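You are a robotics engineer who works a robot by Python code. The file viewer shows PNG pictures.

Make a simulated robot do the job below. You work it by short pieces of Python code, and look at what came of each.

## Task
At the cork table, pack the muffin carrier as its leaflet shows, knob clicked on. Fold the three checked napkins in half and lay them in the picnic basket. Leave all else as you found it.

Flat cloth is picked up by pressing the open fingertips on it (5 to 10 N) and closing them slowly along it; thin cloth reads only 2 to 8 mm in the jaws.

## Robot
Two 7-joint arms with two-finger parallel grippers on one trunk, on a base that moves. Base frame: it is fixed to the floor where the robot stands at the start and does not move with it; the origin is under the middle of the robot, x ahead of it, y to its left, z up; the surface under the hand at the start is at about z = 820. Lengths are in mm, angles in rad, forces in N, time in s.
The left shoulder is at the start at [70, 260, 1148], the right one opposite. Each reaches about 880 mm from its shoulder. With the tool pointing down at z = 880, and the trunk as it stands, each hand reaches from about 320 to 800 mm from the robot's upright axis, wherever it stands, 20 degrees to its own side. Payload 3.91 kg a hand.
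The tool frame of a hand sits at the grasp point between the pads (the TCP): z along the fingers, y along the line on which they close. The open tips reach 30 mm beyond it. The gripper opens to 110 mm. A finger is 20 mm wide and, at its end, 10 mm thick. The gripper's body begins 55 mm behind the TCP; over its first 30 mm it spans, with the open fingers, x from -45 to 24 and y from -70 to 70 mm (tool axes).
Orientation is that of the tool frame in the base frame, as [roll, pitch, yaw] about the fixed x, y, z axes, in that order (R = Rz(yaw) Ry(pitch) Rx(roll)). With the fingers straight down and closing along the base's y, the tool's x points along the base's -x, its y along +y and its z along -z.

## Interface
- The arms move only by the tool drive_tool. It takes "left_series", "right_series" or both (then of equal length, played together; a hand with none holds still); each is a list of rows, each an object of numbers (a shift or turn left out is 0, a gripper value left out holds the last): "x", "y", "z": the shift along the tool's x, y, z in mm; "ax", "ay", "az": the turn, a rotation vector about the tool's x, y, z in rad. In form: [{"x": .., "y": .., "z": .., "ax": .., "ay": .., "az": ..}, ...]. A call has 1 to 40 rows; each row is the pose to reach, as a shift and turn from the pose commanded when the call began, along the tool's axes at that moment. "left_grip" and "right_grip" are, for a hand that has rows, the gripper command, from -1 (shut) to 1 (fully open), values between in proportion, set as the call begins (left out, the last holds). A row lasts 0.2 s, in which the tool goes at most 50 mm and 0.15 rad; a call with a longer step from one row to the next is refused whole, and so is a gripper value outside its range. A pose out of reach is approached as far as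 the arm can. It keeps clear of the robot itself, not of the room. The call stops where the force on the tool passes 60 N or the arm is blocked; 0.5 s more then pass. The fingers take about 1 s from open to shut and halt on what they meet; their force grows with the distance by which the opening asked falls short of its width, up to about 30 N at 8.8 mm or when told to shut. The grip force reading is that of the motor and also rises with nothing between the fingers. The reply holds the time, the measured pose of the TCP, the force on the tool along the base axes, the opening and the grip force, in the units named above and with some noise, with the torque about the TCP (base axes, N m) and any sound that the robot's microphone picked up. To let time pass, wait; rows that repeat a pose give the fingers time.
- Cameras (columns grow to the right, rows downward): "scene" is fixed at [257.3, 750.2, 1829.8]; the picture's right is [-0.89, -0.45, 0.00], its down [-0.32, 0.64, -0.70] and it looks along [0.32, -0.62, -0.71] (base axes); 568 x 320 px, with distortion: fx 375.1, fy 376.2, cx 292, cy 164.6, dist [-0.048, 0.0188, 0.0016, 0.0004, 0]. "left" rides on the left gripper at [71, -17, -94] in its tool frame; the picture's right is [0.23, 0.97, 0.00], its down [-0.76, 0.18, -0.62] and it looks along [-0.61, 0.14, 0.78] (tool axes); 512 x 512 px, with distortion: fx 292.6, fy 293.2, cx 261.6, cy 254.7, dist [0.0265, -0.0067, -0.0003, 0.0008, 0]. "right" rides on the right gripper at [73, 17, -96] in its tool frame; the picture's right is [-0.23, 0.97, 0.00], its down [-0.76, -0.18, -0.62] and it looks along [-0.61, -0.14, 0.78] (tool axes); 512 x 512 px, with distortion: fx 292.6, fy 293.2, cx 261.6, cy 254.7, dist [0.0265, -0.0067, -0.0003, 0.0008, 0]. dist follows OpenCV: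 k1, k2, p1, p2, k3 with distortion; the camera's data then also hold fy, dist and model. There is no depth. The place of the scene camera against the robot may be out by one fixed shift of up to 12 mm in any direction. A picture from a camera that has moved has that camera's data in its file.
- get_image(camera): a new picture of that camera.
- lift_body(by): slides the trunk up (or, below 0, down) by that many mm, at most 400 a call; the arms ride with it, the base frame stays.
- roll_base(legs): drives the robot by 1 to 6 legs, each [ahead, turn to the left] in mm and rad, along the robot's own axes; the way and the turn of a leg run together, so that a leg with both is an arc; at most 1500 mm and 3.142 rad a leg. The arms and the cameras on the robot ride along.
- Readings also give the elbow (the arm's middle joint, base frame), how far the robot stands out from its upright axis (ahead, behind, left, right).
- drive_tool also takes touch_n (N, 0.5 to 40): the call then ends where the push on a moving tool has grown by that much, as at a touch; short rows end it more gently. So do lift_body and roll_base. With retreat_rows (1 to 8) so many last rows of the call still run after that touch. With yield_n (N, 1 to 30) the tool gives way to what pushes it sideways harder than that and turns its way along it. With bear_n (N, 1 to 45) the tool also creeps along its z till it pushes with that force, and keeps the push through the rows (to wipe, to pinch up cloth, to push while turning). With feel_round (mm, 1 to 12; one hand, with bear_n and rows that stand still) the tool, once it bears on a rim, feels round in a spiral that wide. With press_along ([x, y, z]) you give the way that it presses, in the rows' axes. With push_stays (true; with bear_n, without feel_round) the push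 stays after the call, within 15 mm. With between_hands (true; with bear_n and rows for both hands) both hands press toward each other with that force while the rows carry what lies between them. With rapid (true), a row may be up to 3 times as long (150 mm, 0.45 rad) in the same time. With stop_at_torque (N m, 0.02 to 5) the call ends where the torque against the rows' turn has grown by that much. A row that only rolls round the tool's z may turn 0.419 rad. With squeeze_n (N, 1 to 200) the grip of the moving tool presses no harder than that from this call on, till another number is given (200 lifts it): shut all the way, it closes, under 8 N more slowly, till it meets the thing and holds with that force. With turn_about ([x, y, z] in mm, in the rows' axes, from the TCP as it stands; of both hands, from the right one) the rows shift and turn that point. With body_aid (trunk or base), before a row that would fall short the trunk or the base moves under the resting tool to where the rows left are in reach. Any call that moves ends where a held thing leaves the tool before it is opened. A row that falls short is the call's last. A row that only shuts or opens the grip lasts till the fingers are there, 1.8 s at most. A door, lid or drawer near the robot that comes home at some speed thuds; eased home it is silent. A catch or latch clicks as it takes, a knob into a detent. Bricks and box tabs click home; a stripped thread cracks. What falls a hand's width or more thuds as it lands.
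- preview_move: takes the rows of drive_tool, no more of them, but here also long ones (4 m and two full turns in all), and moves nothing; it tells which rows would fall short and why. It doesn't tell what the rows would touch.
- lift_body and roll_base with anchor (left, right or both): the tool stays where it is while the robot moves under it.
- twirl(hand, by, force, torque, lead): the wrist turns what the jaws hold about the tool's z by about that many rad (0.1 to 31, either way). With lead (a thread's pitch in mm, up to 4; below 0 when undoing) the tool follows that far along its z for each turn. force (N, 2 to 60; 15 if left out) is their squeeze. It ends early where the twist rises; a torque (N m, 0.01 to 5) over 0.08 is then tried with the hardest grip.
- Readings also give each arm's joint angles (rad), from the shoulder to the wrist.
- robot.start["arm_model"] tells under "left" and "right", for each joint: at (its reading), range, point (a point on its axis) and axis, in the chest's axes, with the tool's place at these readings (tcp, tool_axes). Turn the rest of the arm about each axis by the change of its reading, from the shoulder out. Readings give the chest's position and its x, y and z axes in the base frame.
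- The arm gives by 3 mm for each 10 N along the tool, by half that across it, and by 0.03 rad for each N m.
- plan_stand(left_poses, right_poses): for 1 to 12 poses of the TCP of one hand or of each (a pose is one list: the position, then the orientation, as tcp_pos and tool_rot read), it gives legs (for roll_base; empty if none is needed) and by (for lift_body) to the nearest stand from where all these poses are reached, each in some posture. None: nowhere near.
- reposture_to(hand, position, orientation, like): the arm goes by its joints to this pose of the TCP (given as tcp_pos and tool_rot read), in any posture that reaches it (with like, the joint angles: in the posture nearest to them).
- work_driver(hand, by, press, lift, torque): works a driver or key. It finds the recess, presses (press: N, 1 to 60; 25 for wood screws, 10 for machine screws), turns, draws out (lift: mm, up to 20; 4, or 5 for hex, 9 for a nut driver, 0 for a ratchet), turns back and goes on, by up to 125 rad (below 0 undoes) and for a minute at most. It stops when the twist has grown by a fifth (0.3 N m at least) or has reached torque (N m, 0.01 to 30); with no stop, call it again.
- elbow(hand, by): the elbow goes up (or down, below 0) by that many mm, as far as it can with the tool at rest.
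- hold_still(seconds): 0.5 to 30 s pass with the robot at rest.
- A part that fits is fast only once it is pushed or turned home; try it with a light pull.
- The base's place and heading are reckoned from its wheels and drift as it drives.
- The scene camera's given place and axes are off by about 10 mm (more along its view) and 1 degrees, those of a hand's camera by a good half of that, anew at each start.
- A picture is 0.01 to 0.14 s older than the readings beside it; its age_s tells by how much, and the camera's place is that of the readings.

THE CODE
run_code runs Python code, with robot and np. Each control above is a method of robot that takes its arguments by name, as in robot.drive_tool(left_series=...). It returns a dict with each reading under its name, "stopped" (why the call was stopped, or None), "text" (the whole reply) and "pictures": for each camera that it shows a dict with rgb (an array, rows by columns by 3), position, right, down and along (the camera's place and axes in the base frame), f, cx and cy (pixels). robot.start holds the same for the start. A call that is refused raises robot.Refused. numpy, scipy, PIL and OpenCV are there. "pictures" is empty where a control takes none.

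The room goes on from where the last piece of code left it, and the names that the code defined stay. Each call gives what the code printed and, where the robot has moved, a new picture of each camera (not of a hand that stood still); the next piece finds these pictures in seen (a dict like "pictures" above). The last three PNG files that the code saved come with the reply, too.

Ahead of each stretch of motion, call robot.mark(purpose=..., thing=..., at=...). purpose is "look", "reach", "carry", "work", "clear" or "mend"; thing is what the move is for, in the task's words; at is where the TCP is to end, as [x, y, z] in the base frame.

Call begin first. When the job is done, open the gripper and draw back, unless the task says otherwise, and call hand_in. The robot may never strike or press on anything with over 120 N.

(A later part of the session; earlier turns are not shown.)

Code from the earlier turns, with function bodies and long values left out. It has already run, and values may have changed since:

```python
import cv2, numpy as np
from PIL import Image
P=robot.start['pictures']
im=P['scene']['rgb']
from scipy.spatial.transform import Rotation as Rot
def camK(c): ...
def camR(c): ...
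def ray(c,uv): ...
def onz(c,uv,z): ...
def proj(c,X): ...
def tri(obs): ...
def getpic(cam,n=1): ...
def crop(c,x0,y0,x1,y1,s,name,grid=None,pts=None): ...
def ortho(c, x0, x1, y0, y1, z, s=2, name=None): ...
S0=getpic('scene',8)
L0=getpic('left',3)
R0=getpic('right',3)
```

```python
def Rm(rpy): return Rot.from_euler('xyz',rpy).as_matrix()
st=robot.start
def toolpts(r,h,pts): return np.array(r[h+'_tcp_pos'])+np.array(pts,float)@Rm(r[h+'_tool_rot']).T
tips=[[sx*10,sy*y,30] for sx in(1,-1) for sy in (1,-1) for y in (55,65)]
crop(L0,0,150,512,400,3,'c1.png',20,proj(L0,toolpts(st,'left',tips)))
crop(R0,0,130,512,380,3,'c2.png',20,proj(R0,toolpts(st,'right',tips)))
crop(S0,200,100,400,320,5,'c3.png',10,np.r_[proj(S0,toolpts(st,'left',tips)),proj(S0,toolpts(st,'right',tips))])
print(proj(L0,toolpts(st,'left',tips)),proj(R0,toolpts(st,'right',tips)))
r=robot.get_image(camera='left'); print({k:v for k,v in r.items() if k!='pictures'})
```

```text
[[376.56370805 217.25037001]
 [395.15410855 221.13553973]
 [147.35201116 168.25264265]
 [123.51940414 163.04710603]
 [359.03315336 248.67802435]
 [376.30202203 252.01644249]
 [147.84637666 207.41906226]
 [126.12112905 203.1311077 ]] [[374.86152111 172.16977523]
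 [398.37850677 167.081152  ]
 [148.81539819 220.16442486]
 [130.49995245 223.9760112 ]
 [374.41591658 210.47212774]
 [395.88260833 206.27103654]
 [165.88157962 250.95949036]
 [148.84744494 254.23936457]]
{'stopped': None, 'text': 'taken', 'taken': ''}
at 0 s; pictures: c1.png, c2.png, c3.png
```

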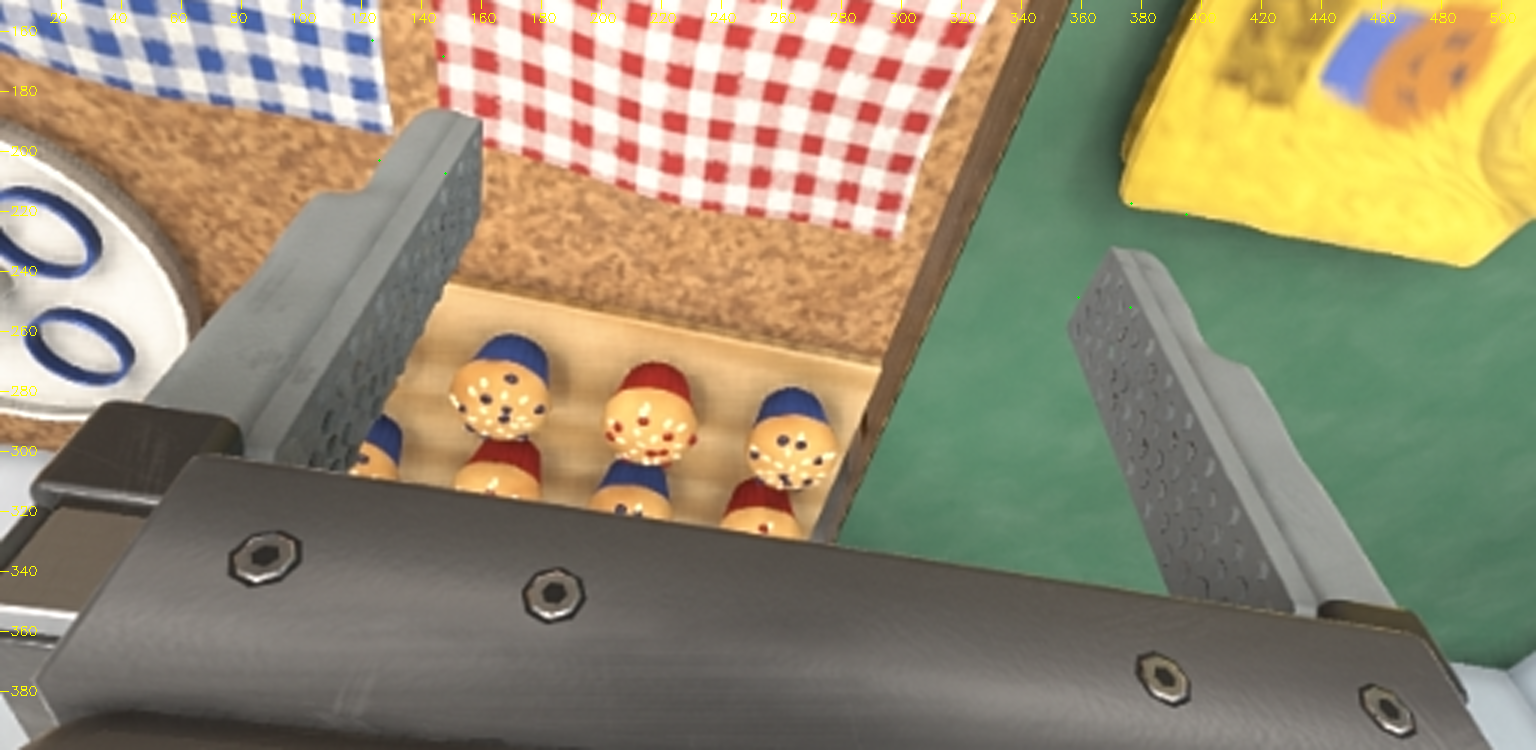

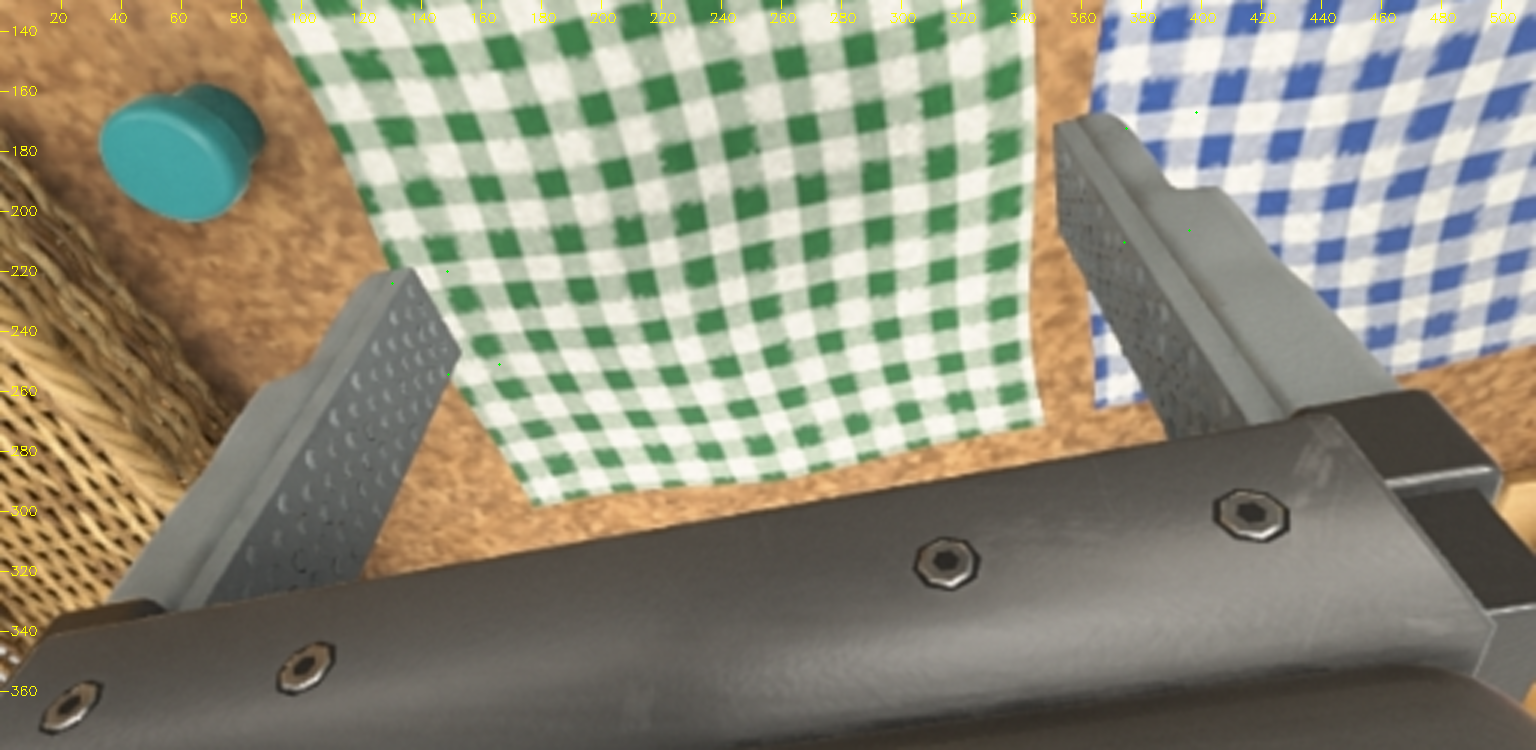

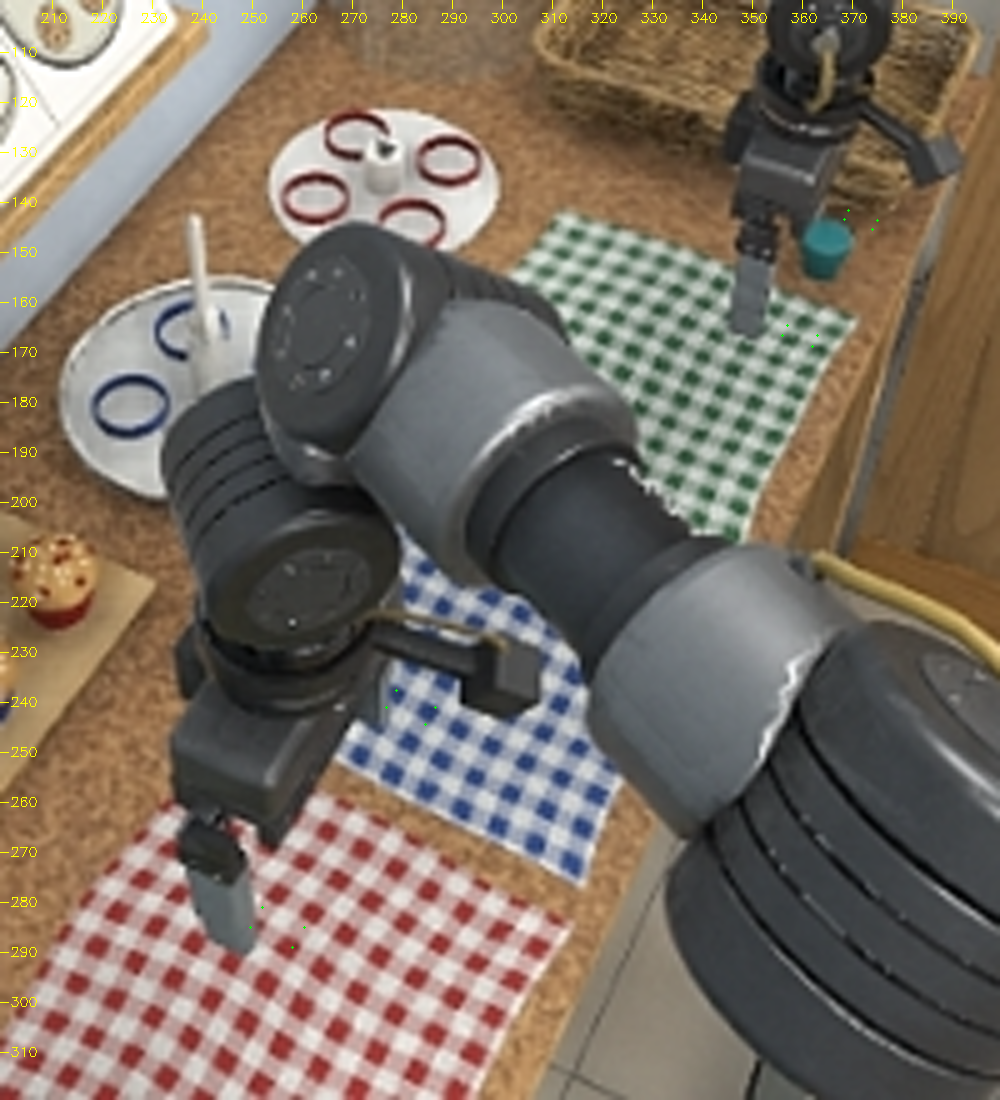

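```python
def tiles(lst,name,r=14,s=10,cols=4):
    T=[]
    for c,(u,v) in lst:
        u=int(round(u));v=int(round(v))
        im=np.pad(c['rgb'],((r,r),(r,r),(0,0)))[v:v+2*r+1,u:u+2*r+1]
        o=cv2.resize(np.ascontiguousarray(im),None,fx=s,fy=s,interpolation=cv2.INTER_CUBIC)
        for k in range(-r,r+1):
            if (u+k)%5==0:
                X=int((k+r+.5)*s); cv2.line(o,(X,0),(X,6),(255,255,0),1); cv2.putText(o,str(u+k),(X-12,18),0,0.4,(255,255,0),1)
            if (v+k)%5==0:
                Y=int((k+r+.5)*s); cv2.line(o,(0,Y),(6,Y),(255,255,0),1); cv2.putText(o,str(v+k),(8,Y+4),0,0.4,(255,255,0),1)
        C=int((r+.5)*s); cv2.drawMarker(o,(C,C),(255,0,255),0,8,1)
        T.append(np.pad(o,((2,2),(2,2),(0,0))))
    while len(T)%cols: T.append(np.zeros_like(T[0]))
    Image.fromarray(np.vstack([np.hstack(T[i:i+cols]) for i in range(0,len(T),cols)])).save(name)
tiles([(L0,p) for p in [(160,190),(159,224),(371,232),(355,258),(88,335),(184,348),(387,376),(462,386)]]+[(R0,p) for p in [(351,171),(352,207),(137,219),(153,247),(416,301),(315,317),(101,352),(23,365)]],'c1.png')
tiles([(L0,p) for p in [(130,193),(297,228),(375,51),(293,272),(389,30)]]+[(R0,p) for p in [(82,119),(346,56),(347,271),(178,298),(374,41),(365,265)]]+[(S0,p) for p in [(371,163),(312,142),(316,277),(314,285),(231,216),(161,308),(104,278),(282,80),(349,165),(247,289)]],'c2.png',cols=6,r=12)
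```

```text
at 0 s; pictures: c1.png, c2.png
```

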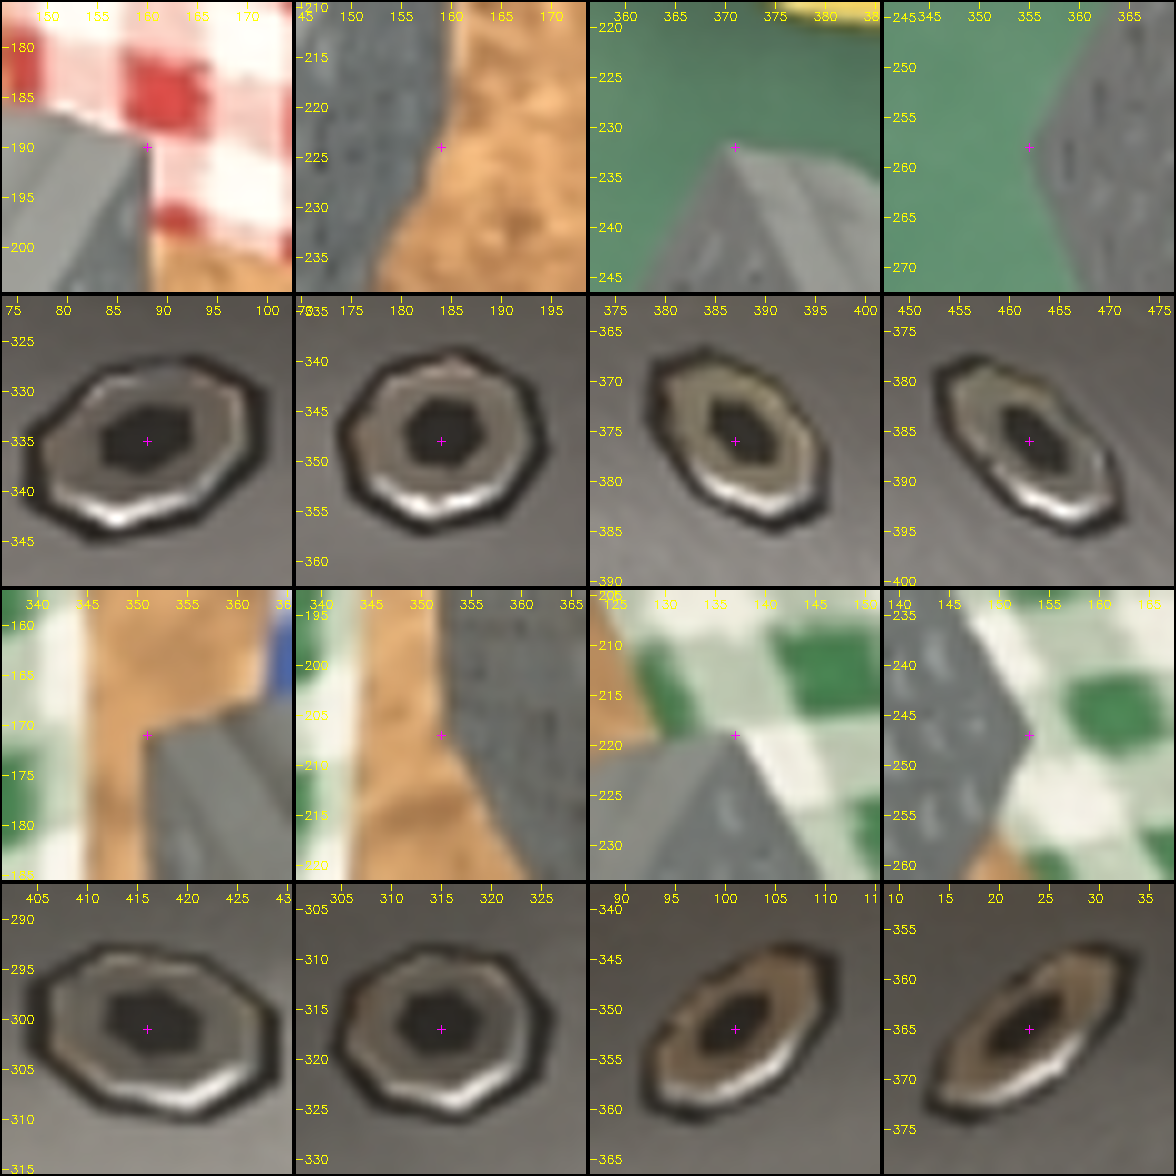

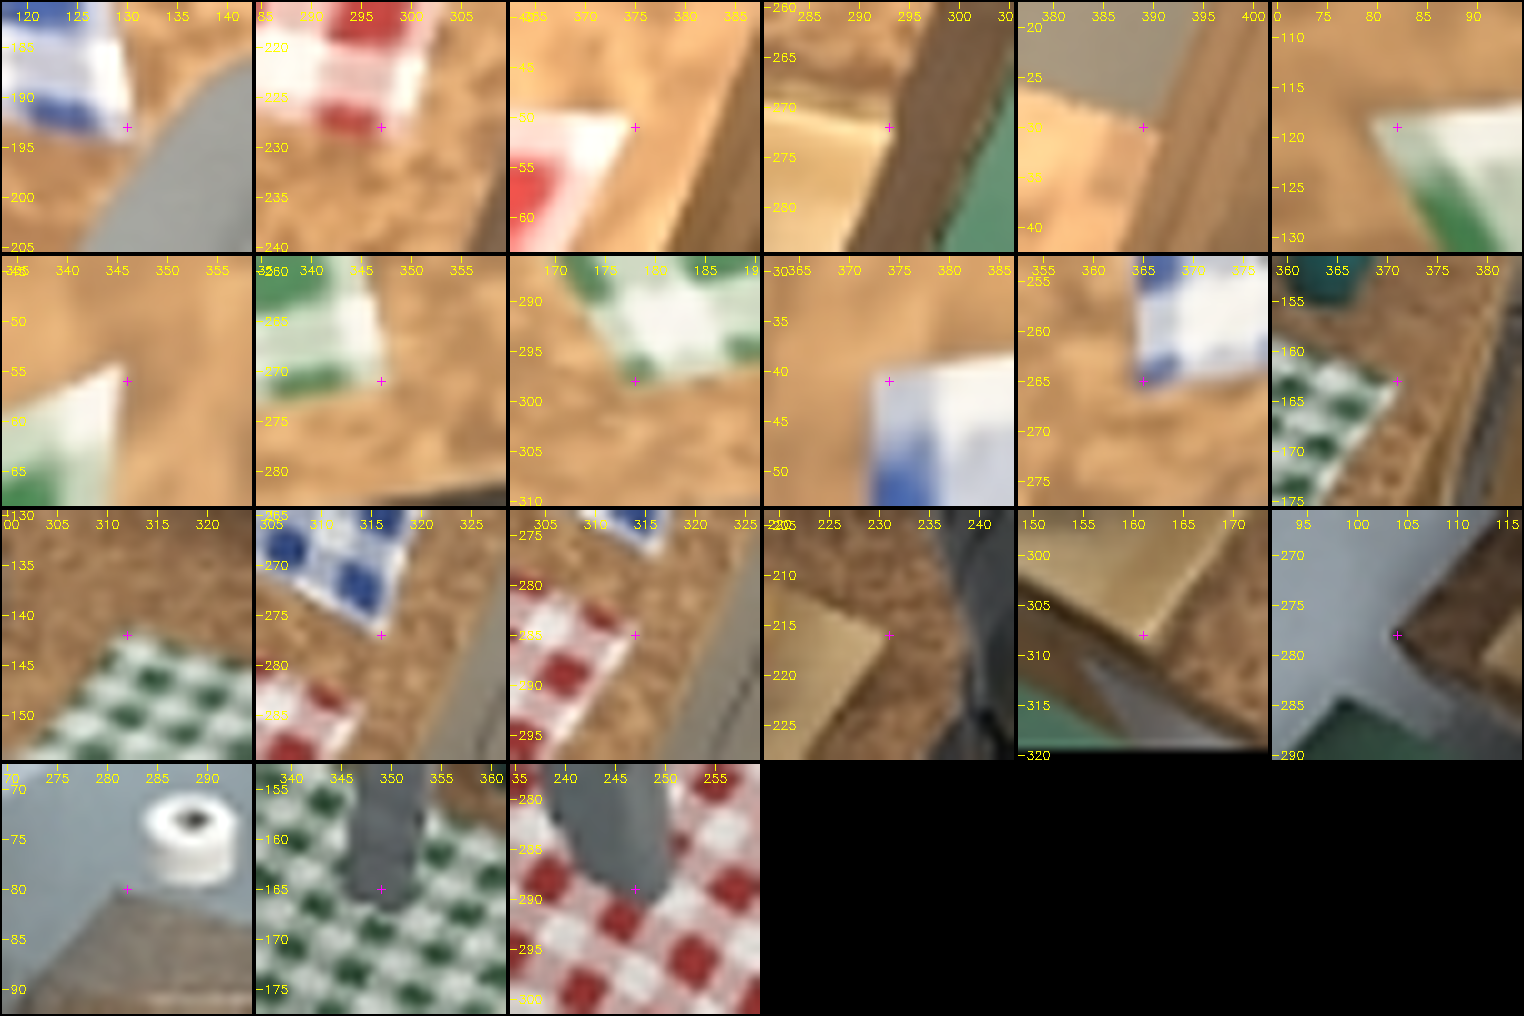

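```python
from scipy.optimize import least_squares
CAL={'scene':np.zeros(6),'left':np.zeros(6),'right':np.zeros(6)}
def corr(c,d):
    R=camR(c); c2=dict(c); c2['position']=np.array(c['position'],float)+R.T@d[:3]
    R2=Rot.from_rotvec(d[3:]).as_matrix()@R
    c2['right'],c2['down'],c2['along']=R2; return c2
gr={'left':(L0,[(160.3,189.5),(159.3,224),(370.6,231.3),(355,258),(88,334.7),(184.2,347.2),(387.6,375.5),(462.6,385.8)],1),
    'right':(R0,[(350.6,171),(352.2,207),(137,218.5),(153.2,247),(416.5,300.3),(314.8,316.3),(101,351.4),(22.7,364.5)],-1)}
def grip_res(D,g):
    w,xs,zs,y1,y2,zt=g; out=[]
    for h,(c,uv,s) in gr.items():
        P=[[w,-55*s,zt],[-w,-55*s,zt],[w,55*s,zt],[-w,55*s,zt],[xs,-y2*s,zs],[xs,-y1*s,zs],[xs,y1*s,zs],[xs,y2*s,zs]]
        e=proj(corr(c,D[h]),toolpts(st,h,P))-np.array(uv)
        out.append((e/np.array([.7,.7,.7,.7,.3,.3,.3,.3])[:,None]).ravel())
    out.append([(w-10)/.7,(xs-24)/1.5,(zt-30)/.7]); return np.concatenate(out)
pairs=[(R0,'right',(79,118),(371.3,163)),(R0,'right',(177.7,298.6),(311.5,141.5)),(L0,'left',(293.5,271.7),(161,308.5),826)]
def unpack(x): return {'scene':x[:6],'left':x[6:12],'right':x[12:18]},x[18:24]
def prior(D): return np.concatenate([D['scene']/np.array([12,12,15,.015,.015,.015]),D['left']/np.array([5,5,5,.008,.008,.008]),D['right']/np.array([5,5,5,.008,.008,.008])])
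def res(x):
    D,g=unpack(x); out=[grip_res(D,g),prior(D)]
    S=corr(S0,D['scene']); zt=x[24]
    for p in pairs:
        z=zt+(p[4]-820 if len(p)>4 else 1)
        X=onz(corr(p[0],D[p[1]]),p[2],z); out.append((proj(S,X)-p[3])/.7)
    out.append((proj(S,toolpts(st,'right',[0,63,30]))-(349,166.7))/1)
    out.append((proj(S,toolpts(st,'left',[0,63,30]))-(245.5,288.8))/1)
    out.append([(zt-820)/3])
    return np.concatenate(out)
x0=np.r_[np.zeros(18),10,24,-62,25,45,30,820]
sol=least_squares(res,x0,x_scale='jac'); np.set_printoptions(precision=3,suppress=True,linewidth=170)
D,g=unpack(sol.x); print(D,g,sol.x[24]); print(sol.fun)
CAL.update(D)
a=ortho(corr(S0,D['scene']),300,1000,-700,600,821,1.2); b=ortho(corr(L0,D['left']),300,1000,-700,600,821,1.2); c_=ortho(corr(R0,D['right']),300,1000,-700,600,821,1.2)
Image.fromarray(a).save('o1.png'); Image.fromarray((a*.5+b*.5).astype(np.uint8)).save('o2.png'); Image.fromarray((a*.5+c_*.5).astype(np.uint8)).save('o3.png')
```

```text
{'scene': array([ -5.427, -12.581,   0.604,   0.012,  -0.033,  -0.003]), 'left': array([  0.49 ,  -6.675, -12.286,   0.003,   0.012,  -0.   ]), 'right': array([ 6.14 ,  2.44 , -6.226, -0.001, -0.014, -0.01 ])} [  9.766  23.794 -62.203  24.769  45.131  30.112] 819.421068931313
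[ 0.052 -0.252  1.138 -1.894 -0.292  0.662  0.169  1.779 -0.234  0.506 -0.045  0.306  0.227 -1.132 -0.087  0.168  0.603 -0.195  0.32  -0.58  -0.594 -0.257  0.615  0.758
 -0.332  0.138  0.237  0.169  0.285 -0.204 -0.347 -0.091 -0.334 -0.137  0.161 -0.452 -1.048  0.04   0.817 -2.196 -0.184  0.098 -1.335 -2.457  0.421  1.512 -0.054  1.228
  0.488 -1.245 -0.091 -1.776 -1.227  0.491  0.404  0.568 -0.162  0.172  0.657 -0.734 -0.177 -0.587 -0.977 -0.193]
at 0 s; pictures: o1.png, o2.png, o3.png
```

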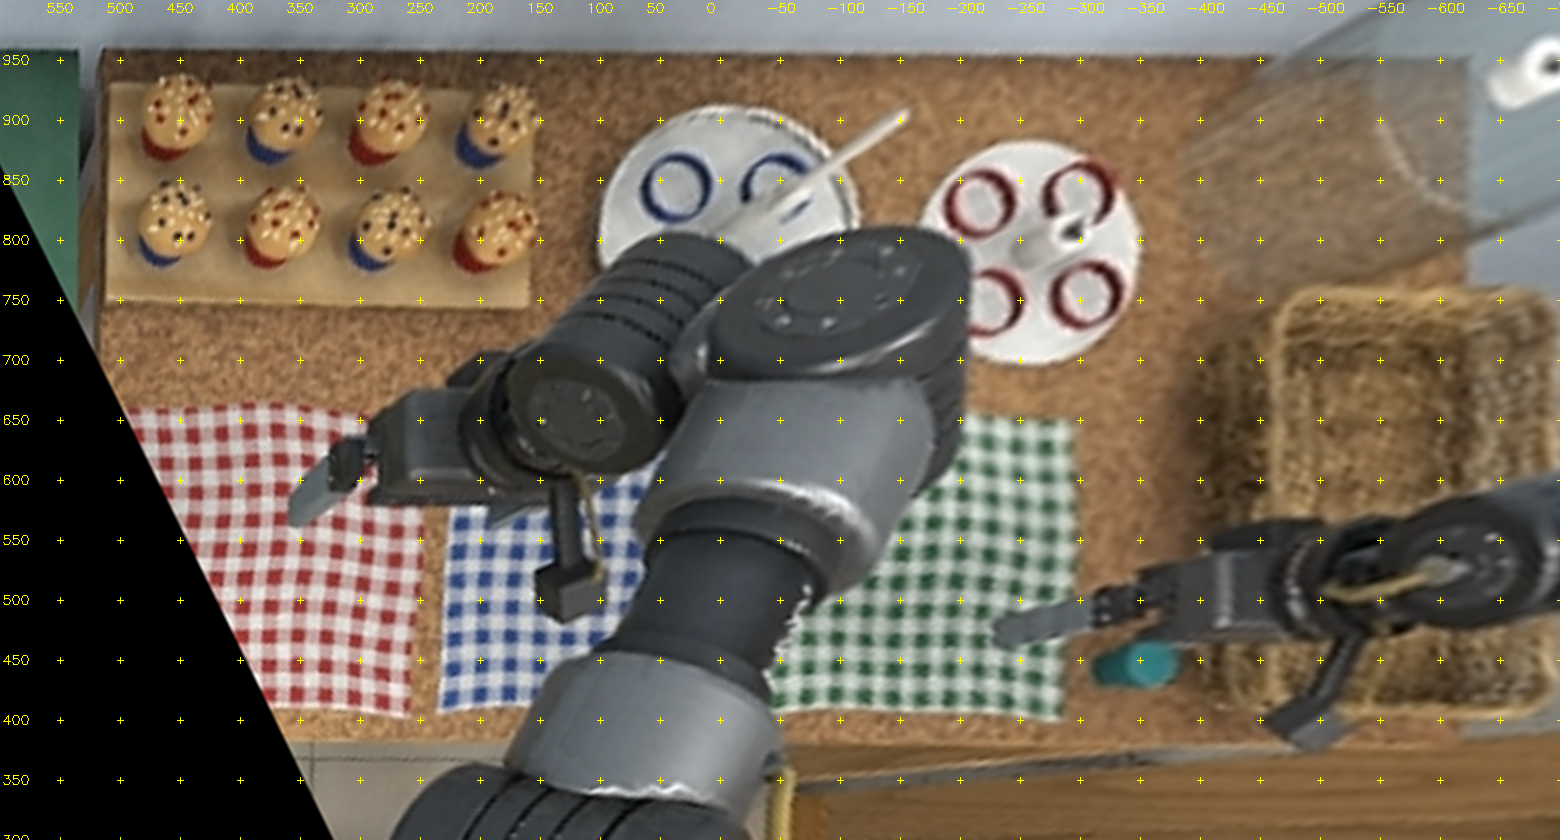

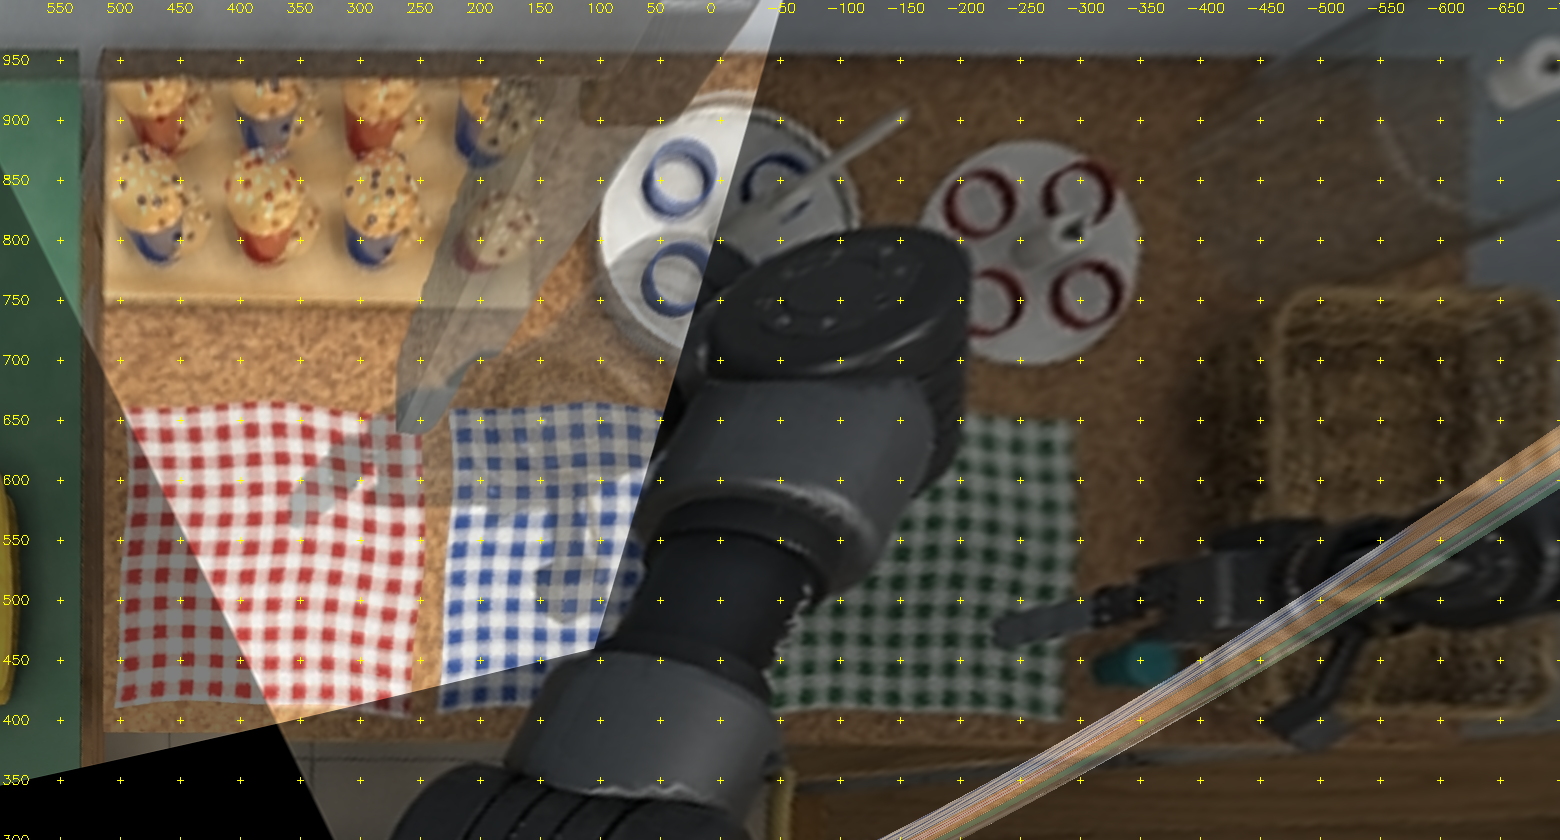

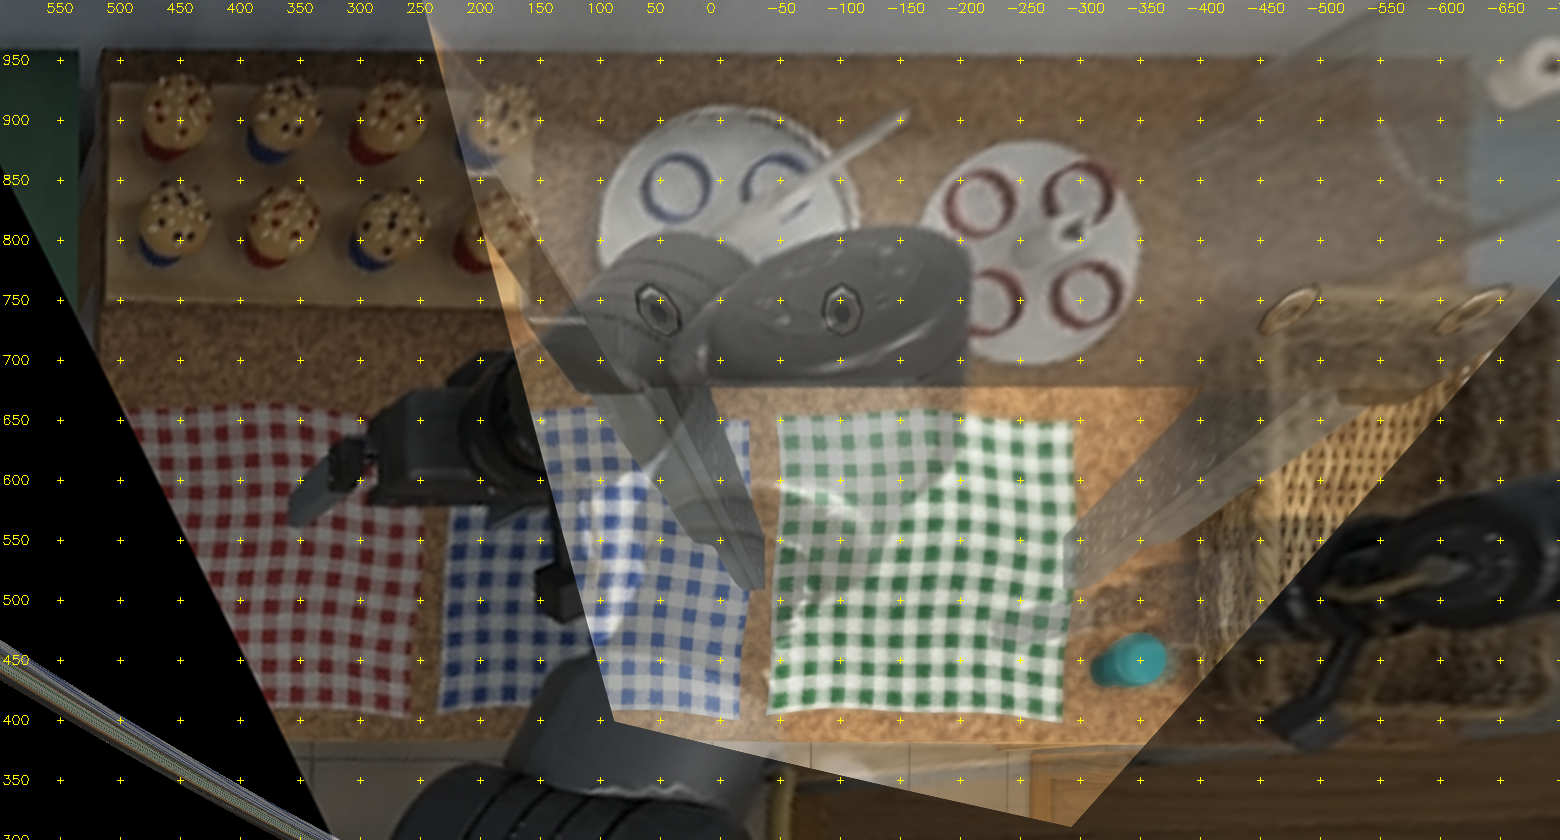

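```python
S=corr(S0,CAL['scene']);L=corr(L0,CAL['left']);R=corr(R0,CAL['right'])
def onx(c,uv,x):
    d=ray(c,uv); o=np.array(c['position'],float); return o+d*(x-o[0])/d[0]
for W in (960,975,1000):
    b=onx(S,(54,189),W); print('back',b,'front-left top',onz(S,(128,222),b[2]),'front right',onz(S,(241,103),b[2]),'leaflet top l',onx(S,(16,91),W-10))
crop(S0,0,0,260,240,6,'c1.png',10)
crop(S0,255,58,325,128,16,'c2.png',5)
crop(S0,205,112,305,205,13,'c3.png',5)
```

```text
back [ 960.     489.635 1195.871] front-left top [ 750.043  483.211 1195.871] front right [ 748.26    33.638 1195.871] leaflet top l [ 950.     454.593 1439.218]
back [ 975.     484.128 1181.981] front-left top [ 760.502  477.565 1181.981] front right [ 758.681   18.27  1181.981] leaflet top l [ 965.     448.237 1430.464]
back [1000.    474.95 1158.83] front-left top [ 777.934  468.156 1158.83 ] front right [ 776.049   -7.344 1158.83 ] leaflet top l [ 990.     437.644 1415.874]
at 0 s; pictures: c1.png, c2.png, c3.png
```

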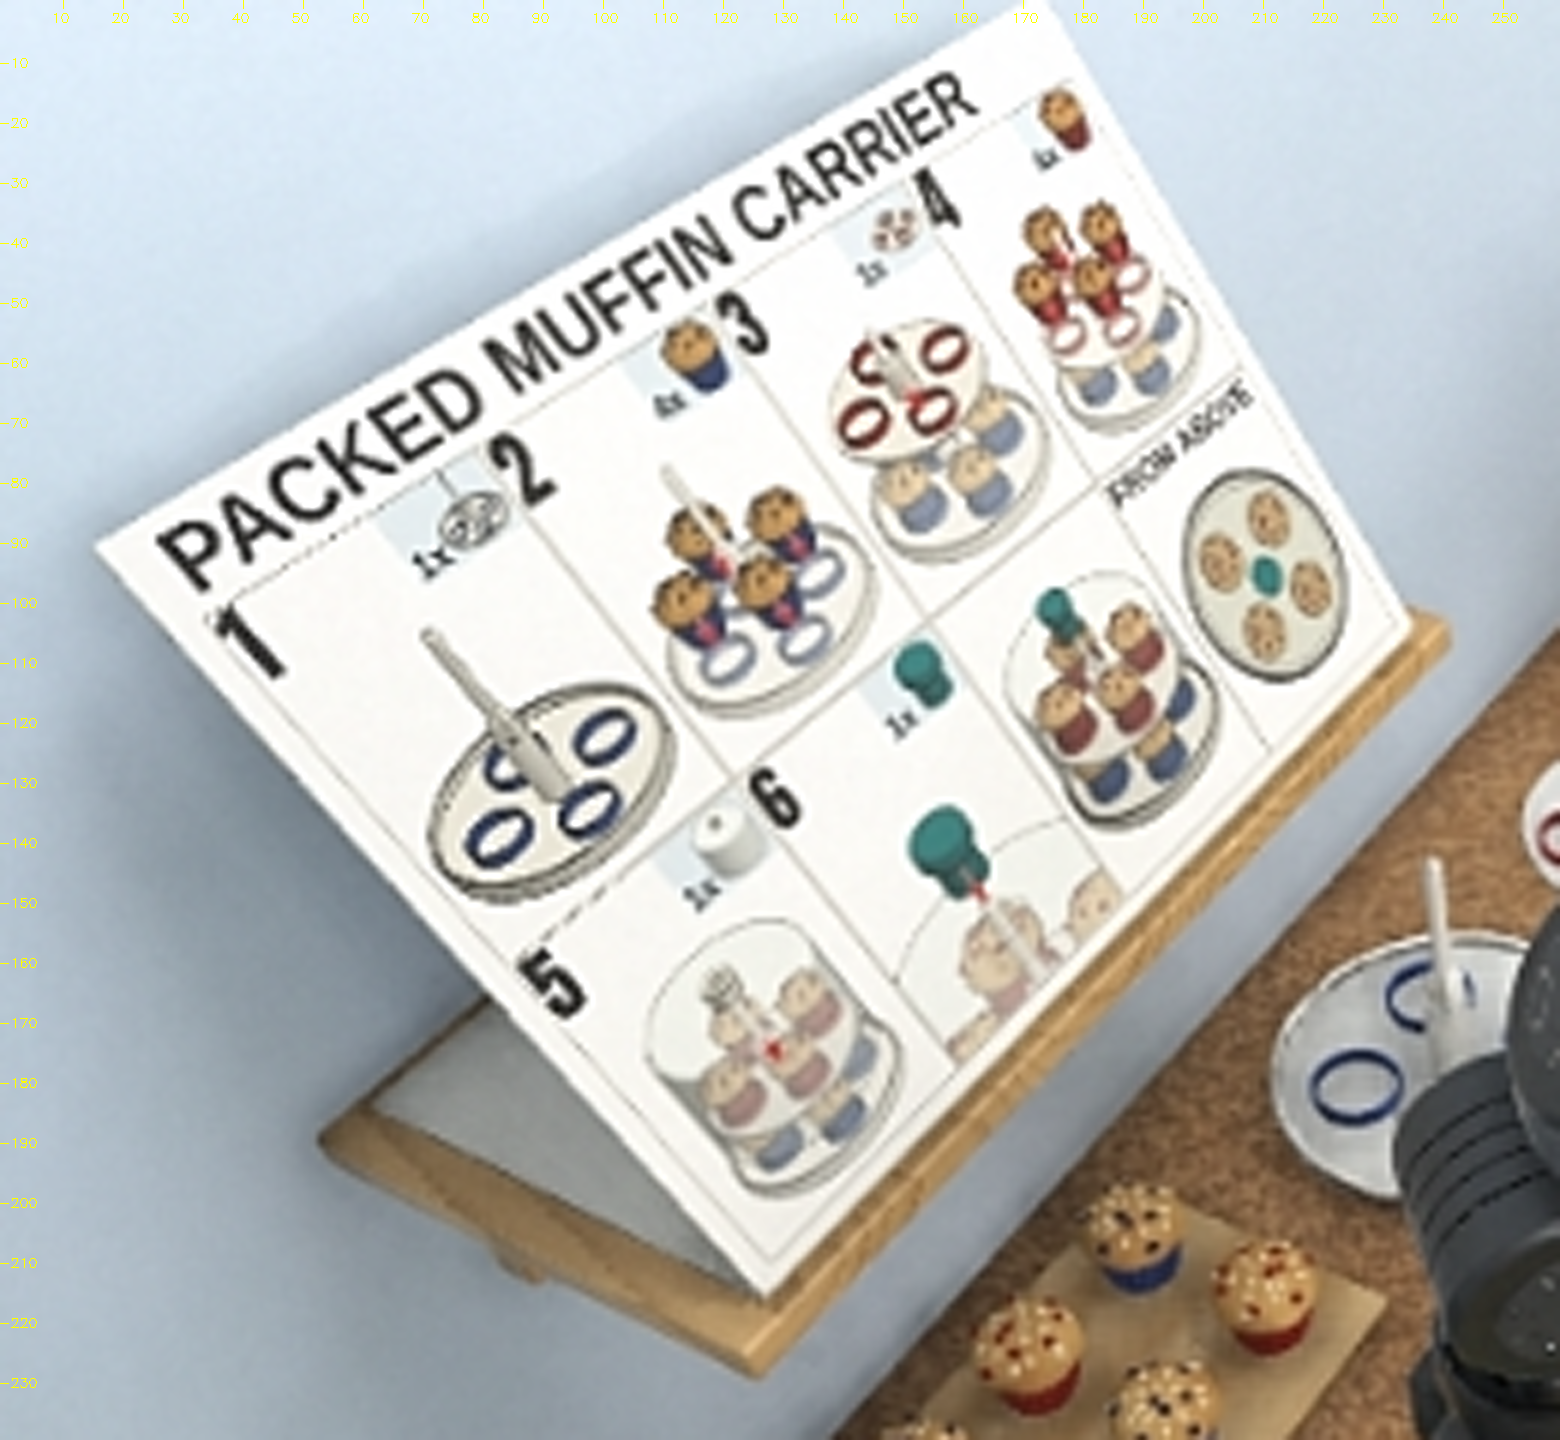

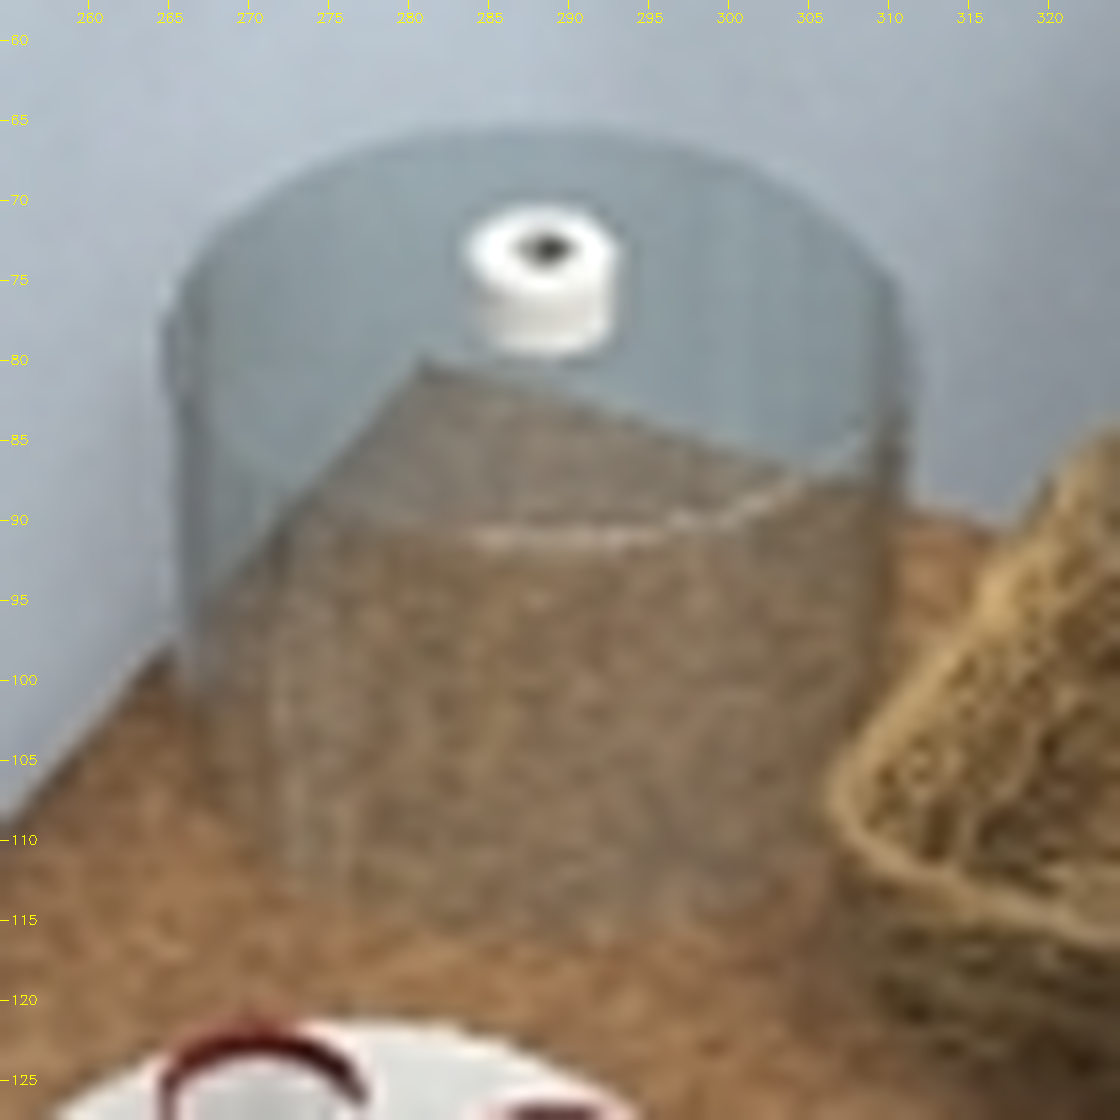

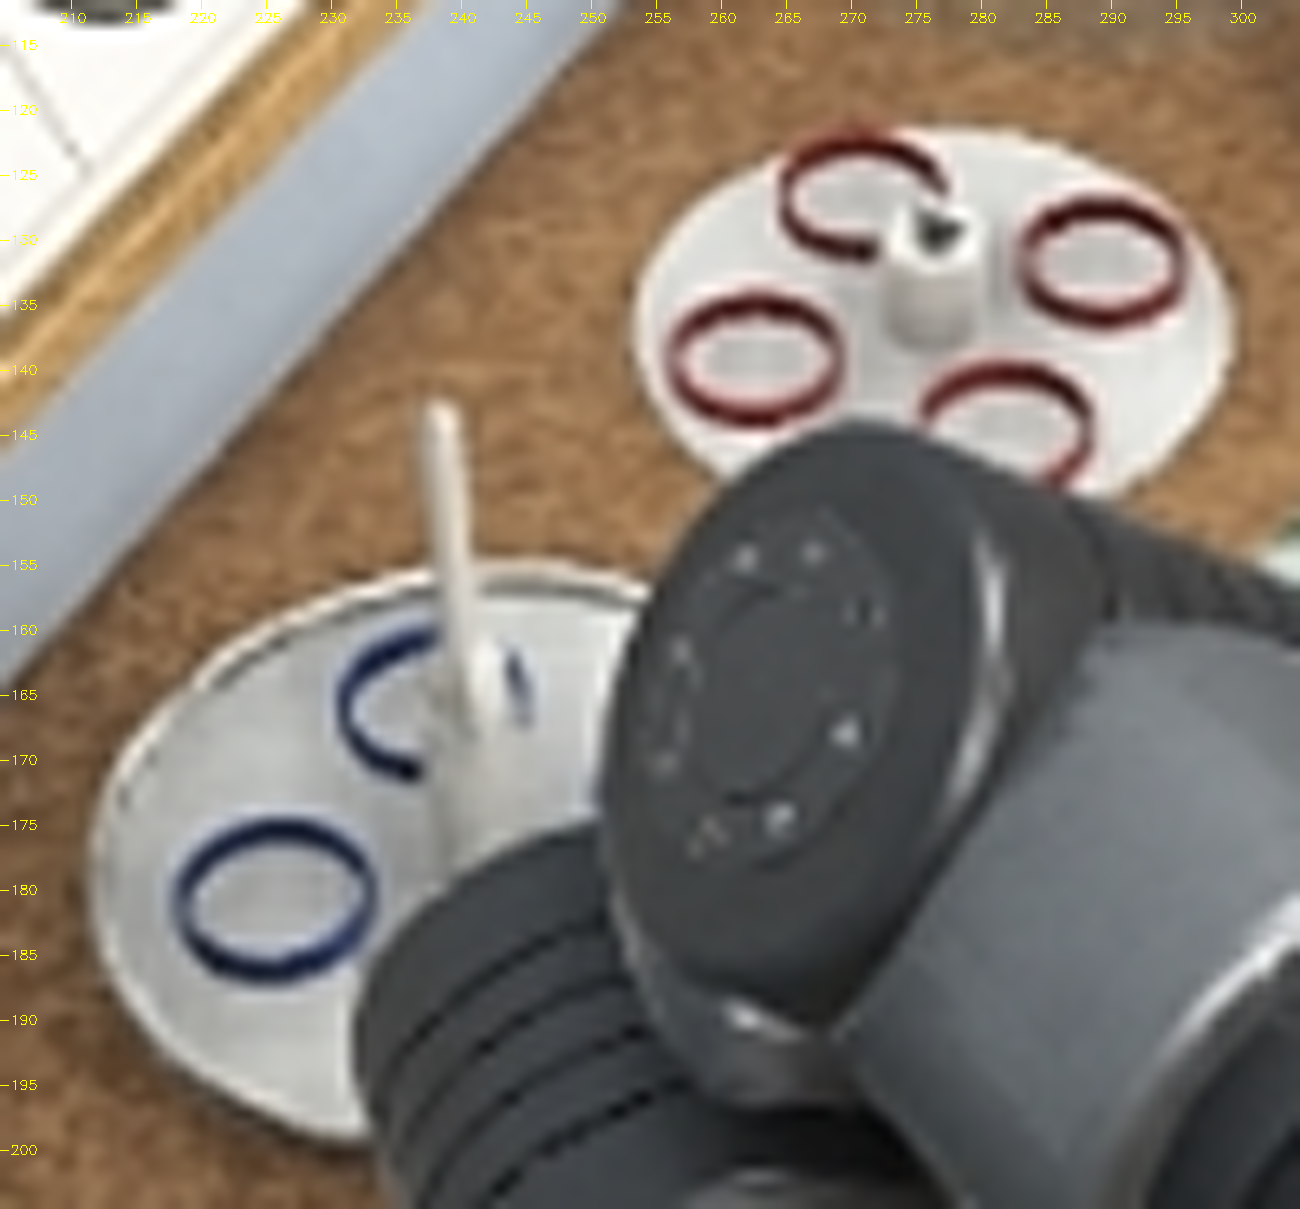

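```python
crop(S0,320,0,420,110,10,'c1.png',5)
crop(S0,20,160,180,320,8,'c2.png',10)
crop(L0,380,300,512,450,8,'c3.png',10)
```

```text
at 0 s; pictures: c1.png, c2.png, c3.png
```

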